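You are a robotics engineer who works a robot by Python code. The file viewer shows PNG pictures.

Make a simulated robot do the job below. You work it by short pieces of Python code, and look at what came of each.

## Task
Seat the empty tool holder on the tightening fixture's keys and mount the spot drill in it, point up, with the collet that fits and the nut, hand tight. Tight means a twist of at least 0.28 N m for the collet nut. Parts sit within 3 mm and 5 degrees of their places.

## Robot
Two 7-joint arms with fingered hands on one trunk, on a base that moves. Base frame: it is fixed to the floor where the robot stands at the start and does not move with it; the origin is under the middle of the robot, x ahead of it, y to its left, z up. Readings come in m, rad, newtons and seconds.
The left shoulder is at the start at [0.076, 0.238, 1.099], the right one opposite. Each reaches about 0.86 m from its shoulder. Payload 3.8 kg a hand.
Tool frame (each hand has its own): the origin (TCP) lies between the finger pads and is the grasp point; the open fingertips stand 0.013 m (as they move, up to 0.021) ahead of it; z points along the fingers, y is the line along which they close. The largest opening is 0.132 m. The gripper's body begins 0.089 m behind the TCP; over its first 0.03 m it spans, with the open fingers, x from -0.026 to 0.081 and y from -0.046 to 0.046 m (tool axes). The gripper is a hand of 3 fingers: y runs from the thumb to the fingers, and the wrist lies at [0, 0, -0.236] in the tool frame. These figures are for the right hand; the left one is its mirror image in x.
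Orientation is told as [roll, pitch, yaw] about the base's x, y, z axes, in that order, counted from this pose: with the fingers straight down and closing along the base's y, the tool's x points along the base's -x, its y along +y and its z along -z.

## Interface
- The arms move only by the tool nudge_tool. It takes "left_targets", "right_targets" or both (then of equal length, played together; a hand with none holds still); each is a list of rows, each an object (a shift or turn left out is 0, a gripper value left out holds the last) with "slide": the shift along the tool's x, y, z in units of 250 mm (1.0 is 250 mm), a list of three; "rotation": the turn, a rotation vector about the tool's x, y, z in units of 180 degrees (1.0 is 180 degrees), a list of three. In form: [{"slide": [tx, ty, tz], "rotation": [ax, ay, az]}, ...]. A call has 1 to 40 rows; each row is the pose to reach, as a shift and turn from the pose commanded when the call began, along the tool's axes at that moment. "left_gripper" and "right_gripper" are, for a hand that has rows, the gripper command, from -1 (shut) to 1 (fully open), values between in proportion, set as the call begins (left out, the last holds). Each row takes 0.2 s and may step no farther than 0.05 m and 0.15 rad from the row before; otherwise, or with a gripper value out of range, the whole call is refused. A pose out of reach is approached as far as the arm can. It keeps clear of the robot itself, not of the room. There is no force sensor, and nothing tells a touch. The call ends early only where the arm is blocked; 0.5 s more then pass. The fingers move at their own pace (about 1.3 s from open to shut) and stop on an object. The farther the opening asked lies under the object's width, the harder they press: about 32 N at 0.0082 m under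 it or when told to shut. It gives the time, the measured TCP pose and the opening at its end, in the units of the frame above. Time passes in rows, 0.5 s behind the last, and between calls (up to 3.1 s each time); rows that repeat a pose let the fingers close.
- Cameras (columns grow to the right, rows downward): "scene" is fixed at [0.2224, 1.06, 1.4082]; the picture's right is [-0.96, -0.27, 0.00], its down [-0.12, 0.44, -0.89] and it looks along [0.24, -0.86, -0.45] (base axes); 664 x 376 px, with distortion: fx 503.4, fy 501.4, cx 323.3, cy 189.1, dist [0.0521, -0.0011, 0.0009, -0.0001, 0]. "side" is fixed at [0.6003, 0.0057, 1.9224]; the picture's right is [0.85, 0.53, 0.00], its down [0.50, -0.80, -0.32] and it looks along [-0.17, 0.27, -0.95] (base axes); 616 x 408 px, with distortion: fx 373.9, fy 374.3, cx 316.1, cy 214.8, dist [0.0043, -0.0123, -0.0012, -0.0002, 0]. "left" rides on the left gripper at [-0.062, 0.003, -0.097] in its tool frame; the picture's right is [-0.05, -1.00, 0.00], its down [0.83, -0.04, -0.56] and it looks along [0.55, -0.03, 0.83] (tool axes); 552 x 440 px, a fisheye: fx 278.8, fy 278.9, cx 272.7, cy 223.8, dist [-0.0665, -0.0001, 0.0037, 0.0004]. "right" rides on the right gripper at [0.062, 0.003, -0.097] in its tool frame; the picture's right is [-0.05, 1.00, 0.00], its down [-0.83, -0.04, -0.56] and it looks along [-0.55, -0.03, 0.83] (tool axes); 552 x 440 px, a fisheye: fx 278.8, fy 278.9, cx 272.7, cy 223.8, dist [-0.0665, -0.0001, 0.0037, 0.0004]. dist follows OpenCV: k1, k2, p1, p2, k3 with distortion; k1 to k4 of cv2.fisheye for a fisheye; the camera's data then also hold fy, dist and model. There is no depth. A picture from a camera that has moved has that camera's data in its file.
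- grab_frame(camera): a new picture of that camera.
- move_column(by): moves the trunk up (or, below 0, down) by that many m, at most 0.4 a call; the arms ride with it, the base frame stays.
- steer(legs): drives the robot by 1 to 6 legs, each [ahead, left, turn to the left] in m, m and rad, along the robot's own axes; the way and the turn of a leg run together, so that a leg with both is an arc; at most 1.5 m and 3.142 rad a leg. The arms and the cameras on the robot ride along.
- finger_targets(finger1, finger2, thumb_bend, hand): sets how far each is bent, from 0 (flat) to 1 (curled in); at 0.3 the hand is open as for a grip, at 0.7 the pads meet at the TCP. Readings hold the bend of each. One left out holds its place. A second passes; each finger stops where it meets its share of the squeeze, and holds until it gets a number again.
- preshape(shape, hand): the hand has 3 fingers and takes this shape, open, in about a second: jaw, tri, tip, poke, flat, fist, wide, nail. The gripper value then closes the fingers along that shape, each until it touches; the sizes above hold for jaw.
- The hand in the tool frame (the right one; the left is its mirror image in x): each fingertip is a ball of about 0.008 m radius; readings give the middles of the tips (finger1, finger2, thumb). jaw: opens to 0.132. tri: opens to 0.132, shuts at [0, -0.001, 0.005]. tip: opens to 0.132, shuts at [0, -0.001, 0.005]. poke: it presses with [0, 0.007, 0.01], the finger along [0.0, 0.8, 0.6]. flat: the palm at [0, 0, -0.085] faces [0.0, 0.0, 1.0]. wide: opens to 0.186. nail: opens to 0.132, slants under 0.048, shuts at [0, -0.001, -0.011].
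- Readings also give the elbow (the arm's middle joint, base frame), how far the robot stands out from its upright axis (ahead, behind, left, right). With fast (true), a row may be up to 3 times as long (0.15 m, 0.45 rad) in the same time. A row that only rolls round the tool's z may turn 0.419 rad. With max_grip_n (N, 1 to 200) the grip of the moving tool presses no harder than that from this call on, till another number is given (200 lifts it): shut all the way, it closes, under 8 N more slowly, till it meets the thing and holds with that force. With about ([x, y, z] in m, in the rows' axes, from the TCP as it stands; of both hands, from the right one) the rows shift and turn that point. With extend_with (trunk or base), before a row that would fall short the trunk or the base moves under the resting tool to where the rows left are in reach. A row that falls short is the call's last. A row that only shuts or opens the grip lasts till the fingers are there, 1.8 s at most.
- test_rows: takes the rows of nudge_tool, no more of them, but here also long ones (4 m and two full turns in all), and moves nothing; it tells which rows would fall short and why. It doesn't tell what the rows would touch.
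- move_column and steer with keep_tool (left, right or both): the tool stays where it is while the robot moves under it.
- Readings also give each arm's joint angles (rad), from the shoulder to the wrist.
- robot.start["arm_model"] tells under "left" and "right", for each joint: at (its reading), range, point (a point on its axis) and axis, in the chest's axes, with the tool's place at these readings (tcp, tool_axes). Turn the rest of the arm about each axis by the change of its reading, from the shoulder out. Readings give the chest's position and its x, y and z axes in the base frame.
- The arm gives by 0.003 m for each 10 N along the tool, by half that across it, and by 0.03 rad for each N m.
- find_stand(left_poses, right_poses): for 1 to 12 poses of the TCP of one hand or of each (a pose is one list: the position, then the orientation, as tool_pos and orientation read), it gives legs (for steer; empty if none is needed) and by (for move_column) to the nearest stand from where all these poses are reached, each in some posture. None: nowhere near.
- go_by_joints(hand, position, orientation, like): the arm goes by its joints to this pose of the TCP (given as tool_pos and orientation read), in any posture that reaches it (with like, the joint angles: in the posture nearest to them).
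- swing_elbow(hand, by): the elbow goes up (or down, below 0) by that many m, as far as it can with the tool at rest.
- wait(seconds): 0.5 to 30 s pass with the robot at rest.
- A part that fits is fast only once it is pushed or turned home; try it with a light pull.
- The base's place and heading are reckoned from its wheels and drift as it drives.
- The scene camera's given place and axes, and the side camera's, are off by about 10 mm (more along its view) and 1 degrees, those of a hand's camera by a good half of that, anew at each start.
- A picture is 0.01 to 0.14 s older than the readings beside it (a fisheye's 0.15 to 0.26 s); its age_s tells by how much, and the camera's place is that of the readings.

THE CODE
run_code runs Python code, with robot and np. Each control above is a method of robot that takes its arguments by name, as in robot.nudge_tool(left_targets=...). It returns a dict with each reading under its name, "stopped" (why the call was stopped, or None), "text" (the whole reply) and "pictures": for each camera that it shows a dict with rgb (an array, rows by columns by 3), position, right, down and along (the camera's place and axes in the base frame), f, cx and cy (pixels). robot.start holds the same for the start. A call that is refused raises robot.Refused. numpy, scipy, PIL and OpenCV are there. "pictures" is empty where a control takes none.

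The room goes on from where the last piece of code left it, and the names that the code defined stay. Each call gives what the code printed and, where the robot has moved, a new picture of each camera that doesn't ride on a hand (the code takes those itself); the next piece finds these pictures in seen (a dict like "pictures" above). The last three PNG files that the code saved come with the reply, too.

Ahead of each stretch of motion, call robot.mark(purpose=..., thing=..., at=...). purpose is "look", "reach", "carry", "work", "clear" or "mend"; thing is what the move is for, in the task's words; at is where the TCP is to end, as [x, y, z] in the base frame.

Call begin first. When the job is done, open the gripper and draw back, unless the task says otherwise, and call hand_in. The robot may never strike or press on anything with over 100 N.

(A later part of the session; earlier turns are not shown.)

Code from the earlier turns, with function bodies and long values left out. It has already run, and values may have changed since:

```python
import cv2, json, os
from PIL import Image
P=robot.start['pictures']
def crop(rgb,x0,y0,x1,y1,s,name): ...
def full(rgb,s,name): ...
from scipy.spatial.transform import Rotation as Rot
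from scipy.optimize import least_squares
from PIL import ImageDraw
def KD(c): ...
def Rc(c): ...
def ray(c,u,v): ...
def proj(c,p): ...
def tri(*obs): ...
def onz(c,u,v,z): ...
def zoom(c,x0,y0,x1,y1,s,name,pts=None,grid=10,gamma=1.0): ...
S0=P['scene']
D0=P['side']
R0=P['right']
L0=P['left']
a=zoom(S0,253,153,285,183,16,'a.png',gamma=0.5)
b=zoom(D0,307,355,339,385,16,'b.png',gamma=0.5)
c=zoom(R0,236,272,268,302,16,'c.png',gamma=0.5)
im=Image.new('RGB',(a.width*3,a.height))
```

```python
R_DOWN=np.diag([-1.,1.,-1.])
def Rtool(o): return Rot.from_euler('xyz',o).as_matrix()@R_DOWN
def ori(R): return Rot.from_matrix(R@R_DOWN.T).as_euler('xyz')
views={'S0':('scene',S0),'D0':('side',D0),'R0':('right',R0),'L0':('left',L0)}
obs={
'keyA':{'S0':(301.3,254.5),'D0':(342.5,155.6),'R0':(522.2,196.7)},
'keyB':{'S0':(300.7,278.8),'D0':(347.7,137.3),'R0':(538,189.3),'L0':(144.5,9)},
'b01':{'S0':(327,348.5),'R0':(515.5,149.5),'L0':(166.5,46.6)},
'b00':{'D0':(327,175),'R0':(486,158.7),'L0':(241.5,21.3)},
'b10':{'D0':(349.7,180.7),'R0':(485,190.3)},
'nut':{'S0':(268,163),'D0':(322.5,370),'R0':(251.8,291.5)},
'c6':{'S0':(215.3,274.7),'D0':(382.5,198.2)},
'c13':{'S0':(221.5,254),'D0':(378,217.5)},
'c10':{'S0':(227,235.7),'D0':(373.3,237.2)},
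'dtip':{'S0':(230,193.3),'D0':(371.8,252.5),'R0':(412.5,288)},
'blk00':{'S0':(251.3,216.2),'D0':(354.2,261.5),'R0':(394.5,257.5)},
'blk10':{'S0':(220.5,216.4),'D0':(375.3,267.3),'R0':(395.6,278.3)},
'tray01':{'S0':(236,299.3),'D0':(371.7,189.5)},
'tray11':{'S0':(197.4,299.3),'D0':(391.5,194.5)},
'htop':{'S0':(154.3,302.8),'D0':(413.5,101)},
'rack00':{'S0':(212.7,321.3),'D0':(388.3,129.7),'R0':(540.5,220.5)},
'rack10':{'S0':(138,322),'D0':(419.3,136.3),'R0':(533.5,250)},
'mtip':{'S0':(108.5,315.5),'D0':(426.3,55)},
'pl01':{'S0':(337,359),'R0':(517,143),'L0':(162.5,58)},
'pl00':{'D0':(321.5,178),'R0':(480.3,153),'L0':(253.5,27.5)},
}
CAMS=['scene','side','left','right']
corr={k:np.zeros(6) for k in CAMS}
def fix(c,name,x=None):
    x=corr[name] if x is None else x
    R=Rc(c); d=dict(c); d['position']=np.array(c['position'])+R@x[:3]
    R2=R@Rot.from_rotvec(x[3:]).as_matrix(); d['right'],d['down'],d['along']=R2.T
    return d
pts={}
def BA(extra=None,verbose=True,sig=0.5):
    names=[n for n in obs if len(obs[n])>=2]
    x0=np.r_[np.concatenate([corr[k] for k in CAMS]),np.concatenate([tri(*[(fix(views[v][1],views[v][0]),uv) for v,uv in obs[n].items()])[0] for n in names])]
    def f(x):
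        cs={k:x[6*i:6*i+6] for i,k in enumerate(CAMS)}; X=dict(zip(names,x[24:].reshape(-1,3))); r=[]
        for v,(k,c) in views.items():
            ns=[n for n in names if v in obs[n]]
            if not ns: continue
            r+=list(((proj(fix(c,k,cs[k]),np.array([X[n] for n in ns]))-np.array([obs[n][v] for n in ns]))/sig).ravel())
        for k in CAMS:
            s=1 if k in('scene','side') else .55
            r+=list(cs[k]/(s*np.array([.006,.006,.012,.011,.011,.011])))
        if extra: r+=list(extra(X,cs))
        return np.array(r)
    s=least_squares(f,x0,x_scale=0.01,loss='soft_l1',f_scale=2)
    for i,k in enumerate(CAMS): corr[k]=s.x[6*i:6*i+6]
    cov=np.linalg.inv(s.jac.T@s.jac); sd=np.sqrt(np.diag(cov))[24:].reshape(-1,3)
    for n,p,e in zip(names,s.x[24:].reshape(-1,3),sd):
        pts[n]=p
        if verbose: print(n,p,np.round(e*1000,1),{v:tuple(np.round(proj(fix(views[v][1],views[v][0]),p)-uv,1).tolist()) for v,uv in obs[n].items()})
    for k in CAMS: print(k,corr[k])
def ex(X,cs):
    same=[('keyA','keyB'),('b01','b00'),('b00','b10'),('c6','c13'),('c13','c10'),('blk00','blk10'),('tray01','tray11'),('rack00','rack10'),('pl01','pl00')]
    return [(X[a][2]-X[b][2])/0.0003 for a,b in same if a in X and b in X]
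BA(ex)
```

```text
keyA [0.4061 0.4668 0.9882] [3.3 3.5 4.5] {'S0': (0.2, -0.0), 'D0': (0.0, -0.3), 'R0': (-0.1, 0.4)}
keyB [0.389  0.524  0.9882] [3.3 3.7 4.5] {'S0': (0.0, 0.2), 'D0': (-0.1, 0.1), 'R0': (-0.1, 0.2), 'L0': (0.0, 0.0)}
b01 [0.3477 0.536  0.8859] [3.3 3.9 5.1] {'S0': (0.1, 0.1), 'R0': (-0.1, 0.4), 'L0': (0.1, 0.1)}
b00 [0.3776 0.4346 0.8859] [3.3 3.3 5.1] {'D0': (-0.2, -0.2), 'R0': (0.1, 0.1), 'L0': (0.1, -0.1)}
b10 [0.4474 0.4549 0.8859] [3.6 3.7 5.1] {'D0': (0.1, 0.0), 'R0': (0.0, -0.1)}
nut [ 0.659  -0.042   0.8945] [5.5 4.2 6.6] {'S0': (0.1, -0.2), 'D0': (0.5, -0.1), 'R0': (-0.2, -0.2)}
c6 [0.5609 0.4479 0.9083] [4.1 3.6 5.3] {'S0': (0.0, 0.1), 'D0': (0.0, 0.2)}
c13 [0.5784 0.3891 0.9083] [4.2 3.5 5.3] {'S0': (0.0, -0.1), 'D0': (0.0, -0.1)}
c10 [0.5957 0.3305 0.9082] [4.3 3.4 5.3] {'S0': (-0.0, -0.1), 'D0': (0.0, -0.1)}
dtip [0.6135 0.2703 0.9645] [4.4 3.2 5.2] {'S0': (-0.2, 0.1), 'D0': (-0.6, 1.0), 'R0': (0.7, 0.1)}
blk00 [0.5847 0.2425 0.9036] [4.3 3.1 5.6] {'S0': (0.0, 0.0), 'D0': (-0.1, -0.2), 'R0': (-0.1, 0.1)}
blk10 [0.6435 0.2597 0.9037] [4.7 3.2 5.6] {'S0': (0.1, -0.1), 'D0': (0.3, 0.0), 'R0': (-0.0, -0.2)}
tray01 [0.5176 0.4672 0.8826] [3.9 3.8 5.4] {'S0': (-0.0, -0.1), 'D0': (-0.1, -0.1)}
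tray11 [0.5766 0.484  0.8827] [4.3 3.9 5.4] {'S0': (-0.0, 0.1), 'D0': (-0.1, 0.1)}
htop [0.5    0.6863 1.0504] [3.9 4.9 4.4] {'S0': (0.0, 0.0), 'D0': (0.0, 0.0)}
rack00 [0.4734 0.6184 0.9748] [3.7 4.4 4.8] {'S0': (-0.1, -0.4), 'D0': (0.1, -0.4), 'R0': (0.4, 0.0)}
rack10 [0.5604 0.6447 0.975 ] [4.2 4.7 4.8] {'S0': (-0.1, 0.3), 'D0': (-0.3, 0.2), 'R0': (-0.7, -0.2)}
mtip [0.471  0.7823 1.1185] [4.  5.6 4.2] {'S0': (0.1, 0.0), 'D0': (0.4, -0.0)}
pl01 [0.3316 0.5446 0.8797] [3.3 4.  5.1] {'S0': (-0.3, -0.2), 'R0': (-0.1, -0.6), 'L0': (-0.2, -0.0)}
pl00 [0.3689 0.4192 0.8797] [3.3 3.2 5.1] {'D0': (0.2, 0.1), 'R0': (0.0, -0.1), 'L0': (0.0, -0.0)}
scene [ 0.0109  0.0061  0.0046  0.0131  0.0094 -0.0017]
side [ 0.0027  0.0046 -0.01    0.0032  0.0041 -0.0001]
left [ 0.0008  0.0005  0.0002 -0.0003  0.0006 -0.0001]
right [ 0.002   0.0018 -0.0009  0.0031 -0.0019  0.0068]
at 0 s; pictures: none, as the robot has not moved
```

```python
S=fix(S0,'scene');D=fix(D0,'side');Rr=fix(R0,'right');Ll=fix(L0,'left')
ang=np.radians(16.5);U=np.array([np.cos(ang),np.sin(ang),0]);V=np.array([-np.sin(ang),np.cos(ang),0])
def uv(p): return np.array([p@U,p@V,p[2]])
for px in [(328,49),(209,405),(270,222)]: p=onz(D,*px,0.871);print('edge',p,uv(p))
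for px in [(417,375),(340,47)]: p=onz(S,*px,0.871);print('edge S',p,uv(p))
print('plate bottom',tri((S,(337,364)),(Rr,(515,141.3))))
for n in pts: print(n,uv(pts[n]))
print('belly',tri((S,(463,160)),(D,(193,190))))
# holder slot corners on flange top
for z in (0.995,1.0):
    a=[onz(S,*p,z) for p in [(175.5,351),(182.5,352.7),(183,342),(189.5,343.5),(132,340.7),(138.5,342)]]
    print(z,[np.round((p-pts['htop'])[:2]*1000,1) for p in a])
AM=robot.start['arm_model']
def fk_chest(side,q):
    m=AM[side];R=np.eye(3);t=np.zeros(3);P_=[];A_=[]
    for i in range(7):
        p=np.array(m['point'][i]);a=np.array(m['axis'][i]);a=a/np.linalg.norm(a)
        P_.append(R@p+t);A_.append(R@a)
        Ri=Rot.from_rotvec(a*(q[i]-m['at'][i])).as_matrix()
        t=R@(p-Ri@p)+t;R=R@Ri
    return R@np.array(m['tcp'])+t,R@np.array(m['tool_axes']).T,np.array(P_),np.array(A_)
def chest(r): return np.array(r['chest position']),np.array(r['chest axes']).T
def fk(side,q,ch):
    p,R,P_,A_=fk_chest(side,q);return ch[1]@p+ch[0],ch[1]@R,P_@ch[1].T+ch[0],A_@ch[1].T
ch0=chest(robot.start)
for s in('left','right'):
    p,R,P_,A_=fk(s,robot.start[s+'_joint angles'],ch0);print(p,ori(R));print(P_)
```

```text
edge [0.1232 0.8573 0.871 ] [0.3616 0.7871 0.871 ]
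edge [ 0.458  -0.2681  0.871 ] [ 0.3629 -0.3871  0.871 ]
edge [0.3122 0.2194 0.871 ] [0.3617 0.1217 0.871 ]
edge S [0.2221 0.5343 0.871 ] [0.3647 0.4492 0.871 ]
edge S [ 0.8866 -1.7357  0.871 ] [ 0.3572 -1.916   0.871 ]
plate bottom (array([0.3313, 0.5459, 0.8717]), [array([-0.4, -0.2]), array([ 0. , -0.3])])
keyA [0.522  0.3323 0.9882]
keyB [0.5218 0.392  0.9882]
b01 [0.4857 0.4151 0.8859]
b00 [0.4855 0.3094 0.8859]
b10 [0.5582 0.3091 0.8859]
nut [ 0.62   -0.2274  0.8945]
c6 [0.665  0.2701 0.9083]
c13 [0.6651 0.2088 0.9083]
c10 [0.6651 0.1477 0.9082]
dtip [0.665  0.0849 0.9645]
blk00 [0.6295 0.0665 0.9036]
blk10 [0.6907 0.0663 0.9037]
tray01 [0.629  0.3009 0.8826]
tray11 [0.6904 0.3003 0.8827]
htop [0.6743 0.516  1.0504]
rack00 [0.6295 0.4585 0.9748]
rack10 [0.7205 0.459  0.975 ]
mtip [0.6738 0.6163 1.1185]
pl01 [0.4726 0.428  0.8797]
pl00 [0.4727 0.2971 0.8797]
belly (array([0.1717, 0.1509, 1.047 ]), [array([12. , -4.4]), array([8.3, 4.3])])
0.995 [array([-22.3,   7.4]), array([-30.9,   7.7]), array([-23.1,  -7. ]), array([-31.2,  -6.8]), array([32.6,  5.9]), array([24.4,  5.8])]
1.0 [array([-25.5,  11.9]), array([-34. ,  12.1]), array([-26.4,  -2.3]), array([-34.4,  -2.1]), array([28.6, 10.3]), array([20.6, 10.3])]
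[0.2547 0.3892 1.1596] [-0.0011 -0.0007  0.0016]
[[ 0.0522  0.1737  1.0935]
 [ 0.0766  0.238   1.0995]
 [ 0.0435  0.312   1.1522]
 [-0.0099  0.4833  1.2922]
 [ 0.0758  0.4667  1.3403]
 [ 0.2545  0.3895  1.396 ]
 [ 0.2545  0.3894  1.3409]]
[0.3043 0.019  1.1823] [-0.0002  0.0007 -0.0017]
[[ 0.0522 -0.1741  1.0935]
 [ 0.0785 -0.2326  1.1191]
 [ 0.1646 -0.2418  1.162 ]
 [ 0.3611 -0.238   1.2768]
 [ 0.3603 -0.1553  1.3324]
 [ 0.3045  0.0191  1.4186]
 [ 0.3044  0.0191  1.3636]]
at 0 s; pictures: none, as the robot has not moved
```

```python
def Ryaw(d,pitch=0,roll=0): return Rtool([np.radians(roll),np.radians(pitch),np.radians(d)])
FIX=np.array([0.3975,0.4954,0]);HOL=np.array([0.5,0.6863,0]);COL=np.array([0.5957,0.3305,0]);DRI=np.array([0.6135,0.2703,0]);NUT=np.array([0.659,-0.042,0])
Z=np.array([0,0,1.])
def pose(p,z,yaw): return [float(p[0]),float(p[1]),z,0,0,float(np.radians(yaw))]
Lp=[pose(HOL,1.03,90),pose(HOL,1.17,90),pose(FIX,1.17,17),pose(FIX,1.03,17),pose(COL,0.9,17),pose(DRI,0.94,17)]
Rp=[pose(NUT,0.885,17),pose(FIX,1.16,17),pose(FIX,1.05,17)]
print(robot.find_stand(left_poses=Lp))
print(robot.find_stand(left_poses=Lp,right_poses=Rp))
print(robot.find_stand(left_poses=Lp+Rp))
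print(robot.find_stand(right_poses=Rp))
```

```text
{'stopped': None, 'text': 'legs: [[0.15, 0.15, 0.0]]\nby: 0.0', 'legs': [[0.15, 0.15, 0.0]], 'by': 0.0, 'pictures': {}}
{'stopped': None, 'text': 'legs: [[0.15, 0.225, 0.0], [0.0, 0.0, 0.262]]\nby: 0.0', 'legs': [[0.15, 0.225, 0.0], [0.0, 0.0, 0.262]], 'by': 0.0, 'pictures': {}}
{'stopped': None, 'text': 'legs: [[0.15, 0.075, 0.0], [0.0, 0.0, -0.262]]\nby: 0.0', 'legs': [[0.15, 0.075, 0.0], [0.0, 0.0, -0.262]], 'by': 0.0, 'pictures': {}}
{'stopped': None, 'text': 'legs: [[0.075, 0.375, 0.0], [0.0, 0.0, 0.262]]\nby: 0.0', 'legs': [[0.075, 0.375, 0.0], [0.0, 0.0, 0.262]], 'by': 0.0, 'pictures': {}}
at 0 s; pictures: scene, side
```

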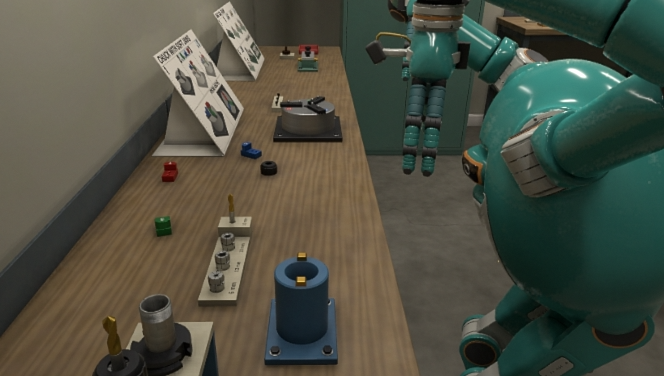

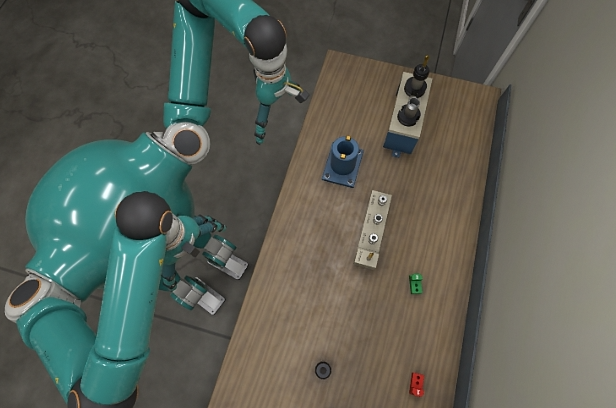

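```python
def _rv(a,t):
    K=np.array([[0,-a[2],a[1]],[a[2],0,-a[0]],[-a[1],a[0],0]]);return np.eye(3)+np.sin(t)*K+(1-np.cos(t))*K@K
_M={s:(np.array(AM[s]['point']),np.array(AM[s]['axis'])/np.linalg.norm(AM[s]['axis'],axis=1)[:,None],np.array(AM[s]['at']),np.array(AM[s]['tcp']),np.array(AM[s]['tool_axes']).T,np.array(AM[s]['range'])) for s in('left','right')}
def fk_chest(side,q):
    pt,ax,at,tcp,ta,_=_M[side];R=np.eye(3);t=np.zeros(3);P_=[];A_=[]
    for i in range(7):
        P_.append(R@pt[i]+t);A_.append(R@ax[i]);Ri=_rv(ax[i],q[i]-at[i]);t=R@(pt[i]-Ri@pt[i])+t;R=R@Ri
    return R@tcp+t,R@ta,np.array(P_),np.array(A_)
def ik(side,p,R,q0,ch,it=80,free_roll=False,k=0.02):
    rg=_M[side][5];q=np.array(q0,float);mid=rg.mean(1);hw=(rg[:,1]-rg[:,0])/2
    for n in range(it):
        pp,RR,P_,A_=fk(side,q,ch);J=np.r_[np.cross(A_,pp-P_).T,A_.T*0.3]
        w=np.cross(RR[:,2],R[:,2]) if free_roll else Rot.from_matrix(R@RR.T).as_rotvec()
        e=np.r_[p-pp,w*0.3]
        Jp=J.T@np.linalg.inv(J@J.T+1e-4*np.eye(6))
        m=np.minimum(q-rg[:,0],rg[:,1]-q);g=-np.sign(q-mid)*np.exp(-m/0.25)
        if free_roll:g[6]=0
        dq=Jp@e+(np.eye(7)-Jp@J)@g*(k*10 if n<it-10 else 0)
        dq*=min(1,0.3/max(1e-9,np.abs(dq).max()));q=np.clip(q+dq,rg[:,0],rg[:,1])
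    return q,np.linalg.norm(e),np.minimum(q-rg[:,0],rg[:,1]-q)
def stand_ch(u,v,hd,dz,ch=ch0):
    Rz=_rv(Z,np.radians(hd));return Rz@ch[0]+u*U+v*V+dz*Z,Rz@ch[1]
qL=np.array(robot.start['left_joint angles']);qR=np.array(robot.start['right_joint angles'])
T=[('left','hol',HOL,1.03),('left','holup',HOL,1.17),('left','fixup',FIX,1.17),('left','fix',FIX,1.04),('left','col',COL,.9),('left','dri',DRI,.94),('left','nut',NUT,.885),('right','nut',NUT,.885),('right','dri',DRI,.94),('right','fixup',FIX,1.15),('right','fix',FIX,1.05)]
for st in [(0.11,0.15,16.5,0.0),(0.11,0.15,16.5,0.08),(0.11,0.22,16.5,0.08),(0.11,0.22,25,0.08),(0.13,0.08,5,0.06)]:
    ch=stand_ch(*st);print(st)
    for s,n,p,z in T:
        q,e,m=ik(s,p+z*Z,Ryaw(16.5),qL if s=='left' else qR,ch)
        print('  ',s,n,'err %.3f'%e,'margin %.2f j%d'%(m[:6].min(),m[:6].argmin()+1),np.round(q,2))
```

```text
(0.11, 0.15, 16.5, 0.0)
   left hol err 0.000 margin 0.02 j2 [-0.68  2.54  1.09  1.09 -1.    1.57 -1.31]
   left holup err 0.092 margin 0.00 j2 [-0.57  2.57  1.19  0.6  -1.04  1.95 -1.5 ]
   left fixup err 0.000 margin 0.05 j2 [-0.16  2.52  1.14  1.58 -0.78  1.77 -0.74]
   left fix err 0.000 margin 0.15 j2 [-0.38  2.42  1.16  1.9  -0.95  1.48 -0.62]
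   left col err 0.291 margin 0.00 j2 [-0.94  2.57  1.46  1.42 -1.24  1.33 -0.42]
   left dri err 0.348 margin 0.00 j2 [-0.86  2.57  1.49  1.39 -1.18  1.37 -0.34]
   left nut err 0.668 margin 0.00 j2 [-0.81  2.57  1.51  1.51 -1.29  1.18  0.29]
   right nut err 0.000 margin 0.52 j6 [ 1.62  1.52 -1.19  1.7   1.69 -1.48 -1.  ]
   right dri err 0.000 margin 0.53 j6 [ 2.16  0.81 -1.54  1.43  1.86 -1.48 -0.52]
   right fixup err 0.000 margin 0.12 j6 [ 2.7  -0.   -1.39  0.49  2.14 -1.88 -0.41]
   right fix err 0.000 margin 0.36 j6 [ 2.52  0.11 -1.4   0.93  2.05 -1.65 -0.2 ]
(0.11, 0.15, 16.5, 0.08)
   left hol err 0.000 margin 0.44 j6 [ 1.95  1.39 -1.43  1.43 -1.35  1.57 -1.1 ]
   left holup err 0.016 margin 0.00 j2 [-0.62  2.57  1.15  0.93 -1.01  1.73 -1.36]
   left fixup err 0.000 margin 0.12 j2 [-0.29  2.44  1.16  1.8  -0.88  1.59 -0.66]
   left fix err 0.000 margin 0.14 j2 [-0.54  2.42  1.13  2.01 -1.1   1.3  -0.56]
   left col err 0.317 margin 0.00 j2 [-1.06  2.57  1.43  1.47 -1.36  1.21 -0.36]
   left dri err 0.368 margin 0.00 j2 [-0.98  2.57  1.46  1.45 -1.3   1.26 -0.27]
   left nut err 0.700 margin 0.00 j2 [-0.94  2.57  1.49  1.59 -1.47  1.16  0.44]
   right nut err 0.000 margin 0.64 j6 [ 1.41  1.45 -1.12  1.68  1.57 -1.37 -0.99]
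   right dri err 0.000 margin 0.61 j6 [ 2.    0.77 -1.51  1.45  1.71 -1.4  -0.48]
   right fixup err 0.000 margin 0.32 j6 [ 2.55  0.11 -1.39  0.88  2.07 -1.69 -0.22]
   right fix err 0.000 margin 0.48 j6 [ 2.38  0.11 -1.44  1.08  1.95 -1.52 -0.12]
(0.11, 0.22, 16.5, 0.08)
   left hol err 0.017 margin 0.00 j2 [-0.82  2.57  1.18  1.28 -1.07  1.39 -1.09]
   left holup err 0.046 margin 0.00 j2 [-0.65  2.57  1.27  1.03 -1.04  1.73 -1.18]
   left fixup err 0.014 margin 0.00 j2 [-0.43  2.57  1.36  1.75 -0.89  1.59 -0.5 ]
   left fix err 0.011 margin 0.00 j2 [-0.67  2.57  1.32  1.96 -1.11  1.32 -0.39]
   left col err 0.390 margin 0.00 j2 [-1.04  2.57  1.45  1.47 -1.37  1.22 -0.22]
   left dri err 0.442 margin 0.00 j2 [-0.96  2.57  1.48  1.45 -1.31  1.25 -0.15]
   left nut err 0.774 margin 0.00 j2 [-0.9   2.57  1.49  1.58 -1.47  1.13  0.55]
   right nut err 0.000 margin 0.65 j6 [ 1.3   1.51 -1.04  1.55  1.61 -1.36 -1.2 ]
   right dri err 0.000 margin 0.60 j6 [ 1.94  0.95 -1.49  1.55  1.69 -1.4  -0.56]
   right fixup err 0.000 margin 0.37 j6 [ 2.5   0.37 -1.4   1.27  2.08 -1.63 -0.12]
   right fix err 0.000 margin 0.52 j6 [ 2.34  0.35 -1.45  1.42  1.93 -1.48 -0.03]
(0.11, 0.22, 25, 0.08)
   left hol err 0.137 margin 0.00 j2 [-0.92  2.57  1.38  1.14 -1.14  1.46 -1.12]
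   left holup err 0.164 margin 0.00 j2 [-0.73  2.57  1.42  0.91 -1.08  1.75 -1.21]
   left fixup err 0.092 margin 0.00 j2 [-0.52  2.57  1.48  1.63 -0.92  1.6  -0.57]
   left fix err 0.093 margin 0.00 j2 [-0.76  2.57  1.45  1.84 -1.14  1.36 -0.45]
   left col err 0.466 margin 0.00 j2 [-1.01  2.57  1.47  1.52 -1.39  1.21 -0.18]
   left dri err 0.512 margin 0.00 j2 [-0.92  2.57  1.49  1.51 -1.33  1.23 -0.1 ]
   left nut err 0.814 margin 0.00 j2 [-0.72  2.57  1.34  1.69 -1.44  0.84  0.58]
   right nut err 0.000 margin 0.79 j6 [ 0.99  1.75 -0.89  1.66  1.72 -1.22 -1.21]
   right dri err 0.000 margin 0.60 j6 [ 1.85  1.18 -1.42  1.72  1.66 -1.41 -0.48]
   right fixup err 0.000 margin 0.39 j6 [ 2.47  0.56 -1.42  1.44  2.08 -1.62  0.  ]
   right fix err 0.000 margin 0.54 j6 [ 2.31  0.54 -1.47  1.59  1.93 -1.47  0.09]
(0.13, 0.08, 5, 0.06)
   left hol err 0.000 margin 0.39 j6 [ 1.3   1.85 -0.82  1.54 -1.31  1.62 -1.25]
   left holup err 0.000 margin 0.04 j6 [ 2.36  1.77 -1.56  1.31 -1.34  1.97 -1.31]
   left fixup err 0.000 margin 0.29 j6 [ 0.93  2.22 -0.04  2.03 -0.81  1.72 -0.76]
   left fix err 0.000 margin 0.20 j4 [ 1.12  2.14 -0.53  2.32 -1.07  1.41 -0.68]
   left col err 0.085 margin 0.00 j2 [-1.01  2.57  1.3   1.62 -1.29  1.17 -0.42]
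   left dri err 0.147 margin 0.00 j2 [-0.98  2.57  1.41  1.56 -1.27  1.28 -0.34]
   left nut err 0.519 margin 0.00 j2 [-0.98  2.57  1.48  1.51 -1.39  1.21  0.25]
   right nut err 0.000 margin 0.62 j6 [ 1.78  1.1  -1.4   1.65  1.6  -1.38 -0.83]
   right dri err 0.000 margin 0.57 j6 [ 2.13  0.3  -1.51  1.08  1.79 -1.44 -0.56]
   right fixup err 0.052 margin 0.00 j2 [ 2.8  -0.4  -1.09  0.03  1.88 -1.83 -0.59]
   right fix err 0.051 margin 0.00 j2 [ 2.63 -0.4  -1.25  0.09  1.92 -1.7  -0.56]
at 0 s; pictures: none, as the robot has not moved
```

```python
qL2=np.array([1.9,1.2,-1.4,1.6,-1.6,1.4,-0.5])
T=[('left','hol',HOL,1.03),('left','holup',HOL,1.17),('left','fixup',FIX,1.17),('left','fix',FIX,1.04),('left','col',COL,.9),('left','dri',DRI,.94),('left','nut',NUT,.885),('right','nut',NUT,.885),('right','col',COL,.9),('right','fixup',FIX,1.15),('right','fix',FIX,1.05)]
for st in [(0.10,0.2,16.5,0.08),(0.10,0.2,16.5,0.04),(0.12,0.2,16.5,0.08),(0.10,0.25,16.5,0.08),(0.10,0.2,8,0.08),(0.10,0.15,16.5,0.08)]:
    ch=stand_ch(*st);print(st)
    for s,n,p,z in T:
        q,e,m=ik(s,p+z*Z,Ryaw(16.5),qL2 if s=='left' else qR,ch)
        print('  ',s,n,'err %.3f'%e,'margin %.2f j%d'%(m[:6].min(),m[:6].argmin()+1),np.round(q,2),np.round(fk(s,q,ch)[2][3],2))
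```

```text
(0.1, 0.2, 16.5, 0.08)
   left hol err 0.000 margin 0.51 j6 [ 2.09  1.3  -1.61  1.43 -1.28  1.5  -1.02] [0.21 0.74 1.28]
   left holup err 0.000 margin 0.28 j6 [ 2.44  1.24 -1.78  1.21 -1.12  1.72 -1.13] [0.21 0.7  1.35]
   left fixup err 0.000 margin 0.32 j6 [ 2.46  1.28 -1.48  1.91 -1.01  1.68 -0.39] [0.19 0.71 1.36]
   left fix err 0.000 margin 0.41 j4 [ 2.18  1.28 -1.49  2.11 -1.26  1.46 -0.3 ] [0.21 0.73 1.3 ]
   left col err 0.000 margin 0.66 j6 [ 2.02  0.39 -1.58  1.05 -1.4   1.35 -0.49] [0.37 0.52 1.2 ]
   left dri err 0.000 margin 0.57 j6 [ 2.12  0.18 -1.56  0.76 -1.32  1.43 -0.56] [0.37 0.44 1.21]
   left nut err 0.202 margin 0.13 j2 [ 2.07 -0.27 -1.4   0.33 -1.58  1.38 -0.38] [0.33 0.31 1.16]
   right nut err 0.000 margin 0.64 j6 [ 1.36  1.47 -1.08  1.55  1.6  -1.37 -1.16] [ 0.42 -0.21  1.18]
   right col err 0.000 margin 0.63 j6 [ 1.92  0.69 -1.49  1.35  1.64 -1.37 -0.5 ] [0.5  0.05 1.19]
   right fixup err 0.000 margin 0.36 j6 [ 2.52  0.29 -1.41  1.13  2.07 -1.65 -0.18] [0.4  0.2  1.35]
   right fix err 0.000 margin 0.51 j6 [ 2.35  0.28 -1.45  1.29  1.94 -1.5  -0.08] [0.43 0.2  1.3 ]
(0.1, 0.2, 16.5, 0.04)
   left hol err 0.000 margin 0.44 j6 [ 2.2   1.3  -1.65  1.39 -1.23  1.56 -1.04] [0.2  0.73 1.26]
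   left holup err 0.000 margin 0.21 j6 [ 2.53  1.19 -1.84  1.09 -1.07  1.79 -1.18] [0.21 0.69 1.33]
   left fixup err 0.000 margin 0.25 j6 [ 2.54  1.26 -1.49  1.82 -0.95  1.76 -0.43] [0.19 0.7  1.33]
   left fix err 0.000 margin 0.45 j4 [ 2.27  1.29 -1.48  2.06 -1.17  1.53 -0.33] [0.2  0.72 1.28]
   left col err 0.000 margin 0.62 j6 [ 2.1   0.41 -1.58  1.07 -1.33  1.39 -0.5 ] [0.37 0.52 1.18]
   left dri err 0.000 margin 0.53 j6 [ 2.19  0.2  -1.57  0.76 -1.25  1.48 -0.57] [0.37 0.44 1.19]
   left nut err 0.188 margin 0.13 j2 [ 2.14 -0.27 -1.37  0.33 -1.54  1.42 -0.39] [0.33 0.31 1.14]
   right nut err 0.000 margin 0.58 j6 [ 1.45  1.51 -1.11  1.57  1.65 -1.43 -1.16] [ 0.41 -0.21  1.16]
   right col err 0.000 margin 0.60 j6 [ 2.    0.72 -1.51  1.37  1.72 -1.41 -0.51] [0.5  0.05 1.18]
   right fixup err 0.000 margin 0.28 j6 [ 2.58  0.28 -1.4   1.02  2.12 -1.72 -0.23] [0.39 0.2  1.33]
   right fix err 0.000 margin 0.45 j6 [ 2.42  0.29 -1.43  1.24  2.   -1.55 -0.11] [0.42 0.2  1.28]
(0.12, 0.2, 16.5, 0.08)
   left hol err 0.000 margin 0.51 j6 [ 2.09  1.36 -1.59  1.54 -1.29  1.5  -0.97] [0.21 0.75 1.28]
   left holup err 0.000 margin 0.28 j6 [ 2.45  1.3  -1.75  1.32 -1.13  1.73 -1.07] [0.21 0.72 1.35]
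   left fixup err 0.000 margin 0.32 j6 [ 2.46  1.3  -1.44  1.98 -0.99  1.69 -0.34] [0.2  0.72 1.36]
   left fix err 0.000 margin 0.33 j4 [ 2.17  1.3  -1.46  2.18 -1.25  1.46 -0.24] [0.22 0.74 1.3 ]
   left col err 0.000 margin 0.67 j6 [ 2.03  0.42 -1.58  1.18 -1.41  1.33 -0.41] [0.39 0.53 1.2 ]
   left dri err 0.000 margin 0.60 j6 [ 2.12  0.24 -1.57  0.93 -1.32  1.41 -0.46] [0.39 0.47 1.22]
   left nut err 0.191 margin 0.13 j2 [ 2.08 -0.27 -1.41  0.37 -1.56  1.38 -0.34] [0.35 0.32 1.16]
   right nut err 0.000 margin 0.65 j6 [ 1.29  1.52 -1.03  1.63  1.6  -1.35 -1.12] [ 0.42 -0.21  1.18]
   right col err 0.000 margin 0.64 j6 [ 1.92  0.72 -1.5   1.46  1.63 -1.36 -0.43] [0.52 0.05 1.2 ]
   right fixup err 0.000 margin 0.37 j6 [ 2.52  0.31 -1.38  1.21  2.08 -1.64 -0.11] [0.43 0.2  1.35]
   right fix err 0.000 margin 0.52 j6 [ 2.36  0.29 -1.44  1.37  1.94 -1.49 -0.01] [0.45 0.2  1.3 ]
(0.1, 0.25, 16.5, 0.08)
   left hol err 0.000 margin 0.52 j6 [ 2.12  1.22 -1.61  1.47 -1.27  1.49 -0.9 ] [0.21 0.77 1.28]
   left holup err 0.000 margin 0.30 j6 [ 2.45  1.17 -1.76  1.24 -1.09  1.71 -1.02] [0.21 0.74 1.35]
   left fixup err 0.000 margin 0.35 j6 [ 2.47  1.14 -1.47  1.86 -1.    1.65 -0.31] [0.21 0.73 1.37]
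   left fix err 0.000 margin 0.46 j4 [ 2.22  1.13 -1.5   2.05 -1.25  1.44 -0.2 ] [0.23 0.74 1.3 ]
   left col err 0.000 margin 0.60 j2 [ 2.04  0.2  -1.56  0.82 -1.38  1.38 -0.55] [0.36 0.51 1.19]
   left dri err 0.005 margin 0.25 j4 [ 2.13 -0.11 -1.49  0.28 -1.36  1.51 -0.74] [0.34 0.4  1.19]
   left nut err 0.252 margin 0.13 j2 [ 2.07 -0.27 -1.4   0.33 -1.59  1.36 -0.33] [0.32 0.36 1.16]
   right nut err 0.000 margin 0.64 j6 [ 1.3   1.5  -1.03  1.43  1.62 -1.37 -1.31] [ 0.39 -0.17  1.18]
   right col err 0.000 margin 0.63 j6 [ 1.88  0.82 -1.48  1.44  1.63 -1.37 -0.55] [0.49 0.06 1.19]
   right fixup err 0.000 margin 0.38 j6 [ 2.49  0.46 -1.41  1.35  2.08 -1.62 -0.13] [0.42 0.2  1.36]
   right fix err 0.000 margin 0.53 j6 [ 2.33  0.45 -1.46  1.5   1.93 -1.48 -0.05] [0.44 0.2  1.3 ]
(0.1, 0.2, 8, 0.08)
   left hol err 0.000 margin 0.48 j6 [ 2.    1.56 -1.52  1.59 -1.31  1.52 -0.97] [0.21 0.75 1.27]
   left holup err 0.000 margin 0.22 j6 [ 2.44  1.5  -1.73  1.38 -1.19  1.79 -1.05] [0.21 0.73 1.33]
   left fixup err 0.000 margin 0.27 j6 [ 2.43  1.48 -1.43  2.03 -1.    1.74 -0.31] [0.21 0.72 1.34]
   left fix err 0.000 margin 0.27 j4 [ 2.09  1.5  -1.41  2.24 -1.26  1.5  -0.23] [0.22 0.74 1.29]
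   left col err 0.000 margin 0.68 j6 [ 1.98  0.63 -1.58  1.3  -1.43  1.32 -0.35] [0.4  0.55 1.21]
   left dri err 0.000 margin 0.62 j6 [ 2.08  0.46 -1.59  1.08 -1.33  1.39 -0.39] [0.41 0.48 1.22]
   left nut err 0.140 margin 0.14 j2 [ 2.04 -0.26 -1.41  0.33 -1.56  1.39 -0.38] [0.35 0.27 1.15]
   right nut err 0.000 margin 0.62 j6 [ 1.59  1.24 -1.26  1.39  1.59 -1.39 -1.2 ] [ 0.41 -0.2   1.17]
   right col err 0.000 margin 0.62 j6 [ 1.97  0.44 -1.5   1.12  1.67 -1.39 -0.64] [0.47 0.06 1.19]
   right fixup err 0.000 margin 0.32 j6 [ 2.56  0.09 -1.37  0.9   2.07 -1.69 -0.32] [0.36 0.2  1.34]
   right fix err 0.000 margin 0.49 j6 [ 2.4   0.09 -1.43  1.09  1.95 -1.52 -0.22] [0.39 0.2  1.29]
(0.1, 0.15, 16.5, 0.08)
   left hol err 0.000 margin 0.49 j6 [ 2.07  1.37 -1.6   1.38 -1.28  1.51 -1.14] [0.2  0.7  1.27]
   left holup err 0.000 margin 0.26 j6 [ 2.43  1.29 -1.8   1.14 -1.14  1.74 -1.25] [0.21 0.67 1.34]
   left fixup err 0.000 margin 0.29 j6 [ 2.45  1.41 -1.49  1.93 -1.03  1.72 -0.5 ] [0.17 0.68 1.35]
   left fix err 0.000 margin 0.38 j4 [ 2.13  1.42 -1.47  2.13 -1.27  1.49 -0.42] [0.18 0.7  1.29]
   left col err 0.000 margin 0.68 j6 [ 2.    0.54 -1.58  1.22 -1.41  1.33 -0.49] [0.37 0.52 1.2 ]
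   left dri err 0.000 margin 0.61 j6 [ 2.1   0.37 -1.58  1.02 -1.33  1.4  -0.5 ] [0.38 0.46 1.22]
   left nut err 0.151 margin 0.13 j2 [ 2.06 -0.27 -1.4   0.33 -1.56  1.39 -0.43] [0.35 0.27 1.16]
   right nut err 0.000 margin 0.64 j6 [ 1.43  1.42 -1.14  1.63  1.58 -1.37 -1.01] [ 0.44 -0.24  1.18]
   right col err 0.000 margin 0.63 j6 [ 1.95  0.55 -1.5   1.23  1.66 -1.38 -0.48] [0.51 0.05 1.19]
   right fixup err 0.000 margin 0.31 j6 [ 2.55  0.09 -1.41  0.82  2.07 -1.7  -0.27] [0.38 0.2  1.33]
   right fix err 0.000 margin 0.47 j6 [ 2.38  0.1  -1.45  1.03  1.95 -1.53 -0.15] [0.41 0.2  1.29]
at 0 s; pictures: none, as the robot has not moved
```

```python
robot.mark(purpose="reach",thing="empty tool holder",at=[0.5,0.686,1.03])
r=robot.move_column(by=0.07);print(r['text'])
r=robot.steer(legs=[[0.0704,0.2129,0.288]]);print(r['text']);last=r
print(r['pictures'].keys())
```

```text
clock: 1.6
left_tool_pos: [0.2545, 0.389, 1.2284]
left_orientation: [-0.005, -0.002, 0.003]
left_finger_gap: 0.1321
left_shape: jaw
left_bend: [0.3, 0.3, 0.3]
left_fingertips: [[-0.0131, 0.0741, 0.0055], [0.0114, 0.0749, 0.005], [-0.0001, -0.0757, 0.0036]]
left_joint angles: [1.012, 2.025, -0.127, 1.965, -0.85, 2.007, -0.918]
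left_elbow: [0.0325, 0.5323, 1.3224]
right_tool_pos: [0.3036, 0.0198, 1.2497]
right_orientation: [0.002, 0.002, -0.001]
right_finger_gap: 0.1317
right_shape: jaw
right_bend: [0.3, 0.3, 0.3]
right_fingertips: [[0.0119, 0.0741, 0.0044], [-0.0119, 0.0741, 0.0047], [-0.0004, -0.0747, 0.0038]]
right_joint angles: [2.14, 0.585, -0.859, 1.623, 2.089, -2.005, 0.162]
right_elbow: [0.3234, -0.2431, 1.3473]
trunk travel left (down, up): [-0.47, 0.012]
robot x, y, heading: [0.0006, -0.0013, -0.001]
stands out: [0.39, 0.28, 0.607, 0.314]
chest position: [-0.0081, -0.0001, 1.1746]
chest axes: [[0.9844, 0.0, -0.1761], [0.0, 1.0, 0.0], [0.1761, 0.0, 0.9844]]
clock: 4.5
left_tool_pos: [0.1707, 0.6682, 1.2302]
left_orientation: [-0.004, -0.006, 0.292]
left_finger_gap: 0.1321
left_shape: jaw
left_bend: [0.3, 0.3, 0.3]
left_fingertips: [[-0.0131, 0.0741, 0.0055], [0.0114, 0.0749, 0.005], [-0.0001, -0.0757, 0.0036]]
left_joint angles: [1.014, 2.032, -0.129, 1.963, -0.846, 2.004, -0.923]
left_elbow: [-0.0809, 0.7362, 1.3216]
right_tool_pos: [0.3241, 0.3274, 1.2514]
right_orientation: [0.003, -0.002, 0.287]
right_finger_gap: 0.1317
right_shape: jaw
right_bend: [0.3, 0.3, 0.3]
right_fingertips: [[0.0119, 0.0741, 0.0044], [-0.0119, 0.0741, 0.0047], [-0.0004, -0.0747, 0.0038]]
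right_joint angles: [2.143, 0.586, -0.857, 1.625, 2.091, -2.005, 0.164]
right_elbow: [0.4177, 0.0783, 1.35]
trunk travel left (down, up): [-0.47, 0.011]
robot x, y, heading: [0.0416, 0.2158, 0.292]
stands out: [0.39, 0.28, 0.607, 0.314]
chest position: [0.0321, 0.2187, 1.1743]
chest axes: [[0.9431, 0.2814, -0.1769], [-0.286, 0.9582, -0.0004], [0.1695, 0.0509, 0.9842]]
dict_keys([])
at 5 s; pictures: scene, side
```

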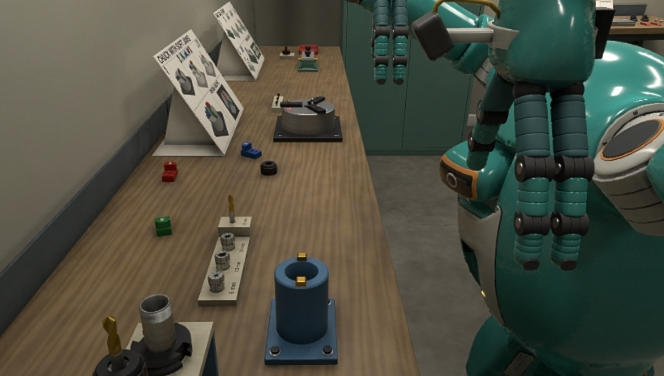

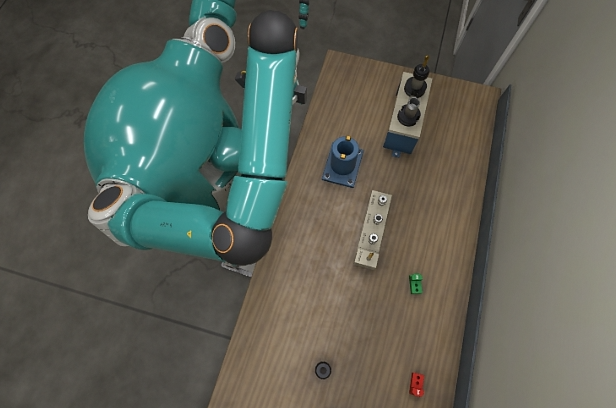

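```python
g=robot.grab_frame(camera='right');print(g.keys());R1=g['pictures']['right']
g=robot.grab_frame(camera='left');L1=g['pictures']['left'];print(g['text'])
full(R1['rgb'],2,'a.png');full(L1['rgb'],2,'b.png')
ch=chest(last)
for s,n,p,z in T:
    q,e,m=ik(s,p+z*Z,Ryaw(16.5),qL2 if s=='left' else qR,ch)
    print('  ',s,n,'err %.3f'%e,'margin %.2f j%d'%(m[:6].min(),m[:6].argmin()+1),np.round(q,2),np.round(fk(s,q,ch)[2][3],2))
def cur(side,r=None):
    r=last if r is None else r
    return np.array(r[side+'_tool_pos']),Rtool(r[side+'_orientation'])
def rows_from(p0,R0_,poses):
    return [{'slide':[float(x) for x in R0_.T@(p-p0)/0.25],'rotation':[float(x) for x in Rot.from_matrix(R0_.T@R).as_rotvec()/np.pi]} for p,R in poses]
p0,R0_=cur('left')
ps=[(HOL+1.15*Z,Ryaw(0)),(HOL+1.03*Z,Ryaw(0)),(HOL+1.17*Z,Ryaw(0)),(FIX+1.17*Z,Ryaw(-73)),(FIX+1.04*Z,Ryaw(-73)),(FIX+1.1*Z,Ryaw(-73)),(COL+1.05*Z,Ryaw(-73)),(COL+.9*Z,Ryaw(-73))]
print(robot.test_rows(left_targets=rows_from(p0,R0_,ps))['text'])
```

```text
dict_keys(['stopped', 'text', 'taken', 'pictures'])
taken
   left hol err 0.000 margin 0.53 j6 [ 1.9   1.09 -1.69  1.17 -1.2   1.48 -1.15] [0.2  0.7  1.28]
   left holup err 0.000 margin 0.30 j6 [ 2.19  1.   -1.89  0.89 -1.    1.7  -1.31] [0.21 0.65 1.35]
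   left fixup err 0.000 margin 0.41 j6 [ 2.32  1.15 -1.66  1.74 -0.97  1.6  -0.57] [0.16 0.67 1.38]
   left fix err 0.000 margin 0.58 j4 [ 2.01  1.15 -1.6   1.93 -1.22  1.4  -0.43] [0.18 0.7  1.32]
   left col err 0.000 margin 0.57 j2 [ 1.8   0.17 -1.58  0.67 -1.33  1.39 -0.73] [0.33 0.46 1.18]
   left dri err 0.015 margin 0.11 j4 [ 1.89 -0.15 -1.52  0.14 -1.29  1.52 -0.92] [0.31 0.35 1.18]
   left nut err 0.231 margin 0.13 j2 [ 1.86 -0.27 -1.41  0.33 -1.52  1.36 -0.41] [0.3  0.32 1.16]
   right nut err 0.000 margin 0.63 j6 [ 1.29  1.29 -1.23  1.33  1.62 -1.38 -1.24] [ 0.4  -0.19  1.18]
   right col err 0.000 margin 0.63 j6 [ 1.71  0.53 -1.5   1.09  1.7  -1.38 -0.67] [0.46 0.07 1.19]
   right fixup err 0.000 margin 0.36 j6 [ 2.32  0.19 -1.48  0.9   2.15 -1.65 -0.37] [0.35 0.2  1.35]
   right fix err 0.000 margin 0.52 j6 [ 2.15  0.19 -1.5   1.1   2.01 -1.49 -0.25] [0.38 0.2  1.3 ]
left hand would fall short: row 1, 2, 3, 4, 5, 6, 7, 8 (row 1: joint 2 at its end (1 is at the shoulder); short by 0.086 m and 0.07 rad; another posture of the arm reaches the last pose; with extend_with the robot looks for a place from which the rows are in reach)
left fingertips at the last pose, as now bent (base frame): [[0.67, 0.338, 0.894], [0.663, 0.361, 0.894], [0.524, 0.306, 0.895]]
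at 5 s; pictures: scene, side, a.png, b.png
```

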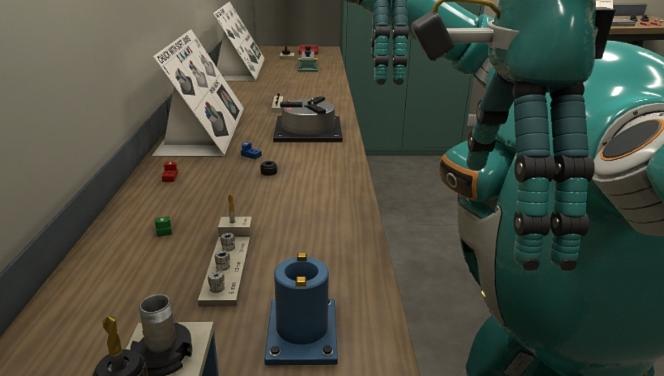

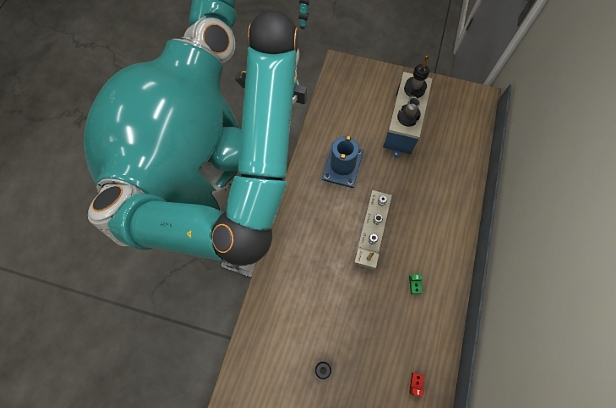

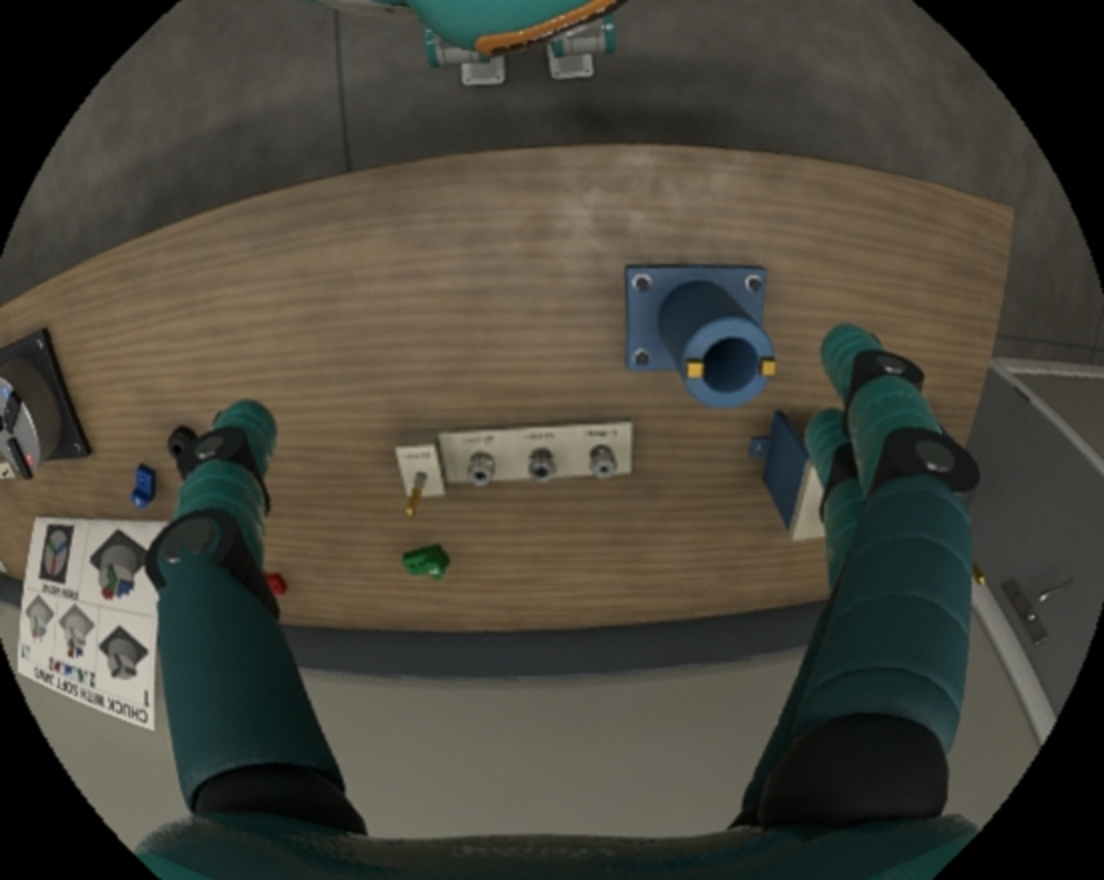

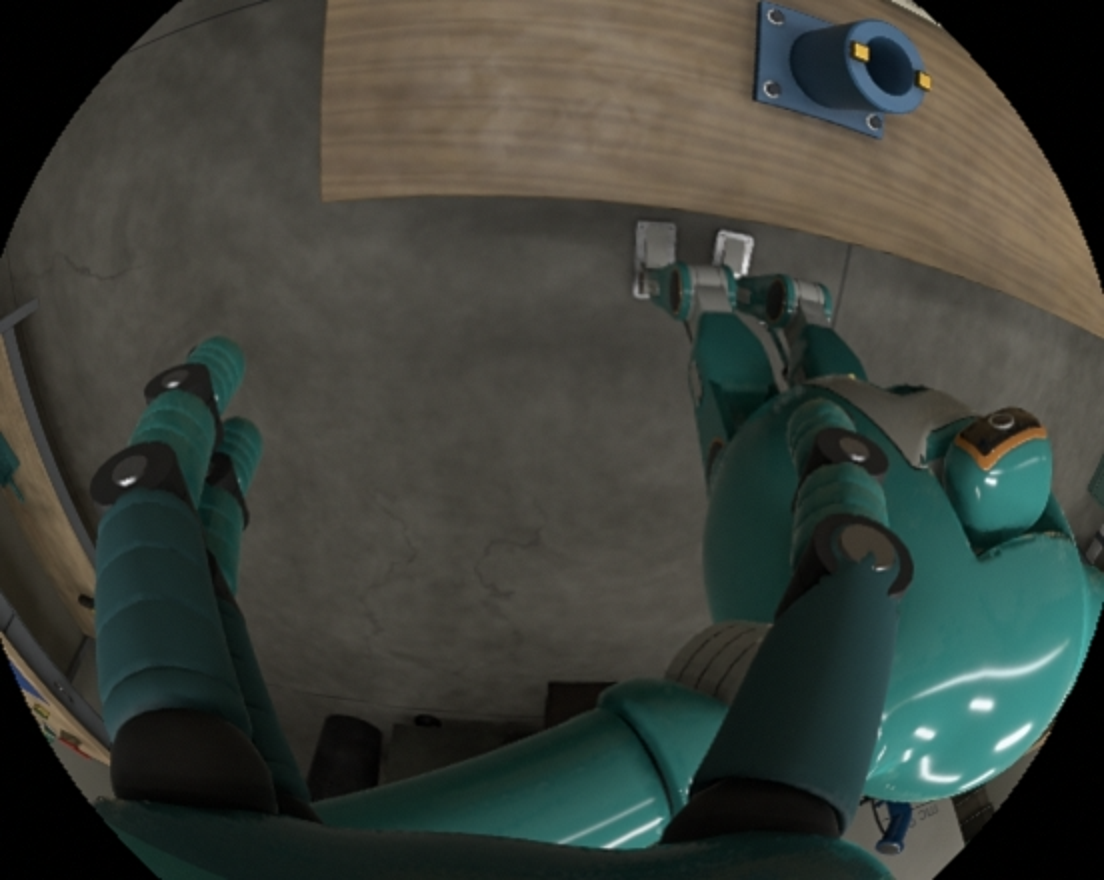

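```python
zoom(R1,190,200,325,265,9,'a.png',gamma=0.8)
zoom(R1,305,125,415,275,8,'b.png',gamma=0.8)
zoom(L1,370,0,475,75,10,'c.png',gamma=0.8)
qa=np.array(last['left_joint angles'])
qb,e,m=ik('left',HOL+1.14*Z,Ryaw(0),qL2,ch);print(qb,e,m)
for t in np.linspace(0,1,11):
    p,R,P_,_=fk('left',qa+(qb-qa)*t,ch);print(round(t,1),p,np.degrees(ori(R)).round(0),P_[3])
```

```text
[ 2.1358  1.0356 -1.8365  0.9815 -1.0476  1.649  -1.547 ] 4.957387624799218e-16 [0.8312 1.437  0.7292 0.9466 1.8147 0.3581 1.455 ]
0.0 [0.1715 0.6667 1.2292] [-0. -0. 17.] [-0.0824  0.7374  1.3211]
0.1 [0.2036 0.6773 1.2169] [-8. -0. 15.] [-0.0608  0.7529  1.3002]
0.2 [0.2389 0.6841 1.2023] [-15.   0.  13.] [-0.0337  0.7639  1.2834]
0.3 [0.2762 0.6862 1.1859] [-20.   1.  12.] [-0.0024  0.77    1.2718]
0.4 [0.3143 0.6841 1.1687] [-23.   1.   9.] [0.0314 0.7707 1.2657]
0.5 [0.3514 0.6791 1.1517] [-24.   2.   7.] [0.0662 0.7661 1.2654]
0.6 [0.3866 0.6731 1.1363] [-23.   3.   5.] [0.1004 0.756  1.2709]
0.7 [0.4191 0.6689 1.1246] [-20.   3.   4.] [0.1325 0.7408 1.2817]
0.8 [0.4487 0.6688 1.119 ] [-15.   2.   2.] [0.1612 0.7206 1.2971]
0.9 [0.4756 0.6745 1.1229] [-8.  2.  1.] [0.1852 0.6961 1.3163]
1.0 [0.5    0.6863 1.14  ] [-0.  0.  0.] [0.2039 0.6678 1.3384]
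at 5 s; pictures: a.png, b.png, c.png
```

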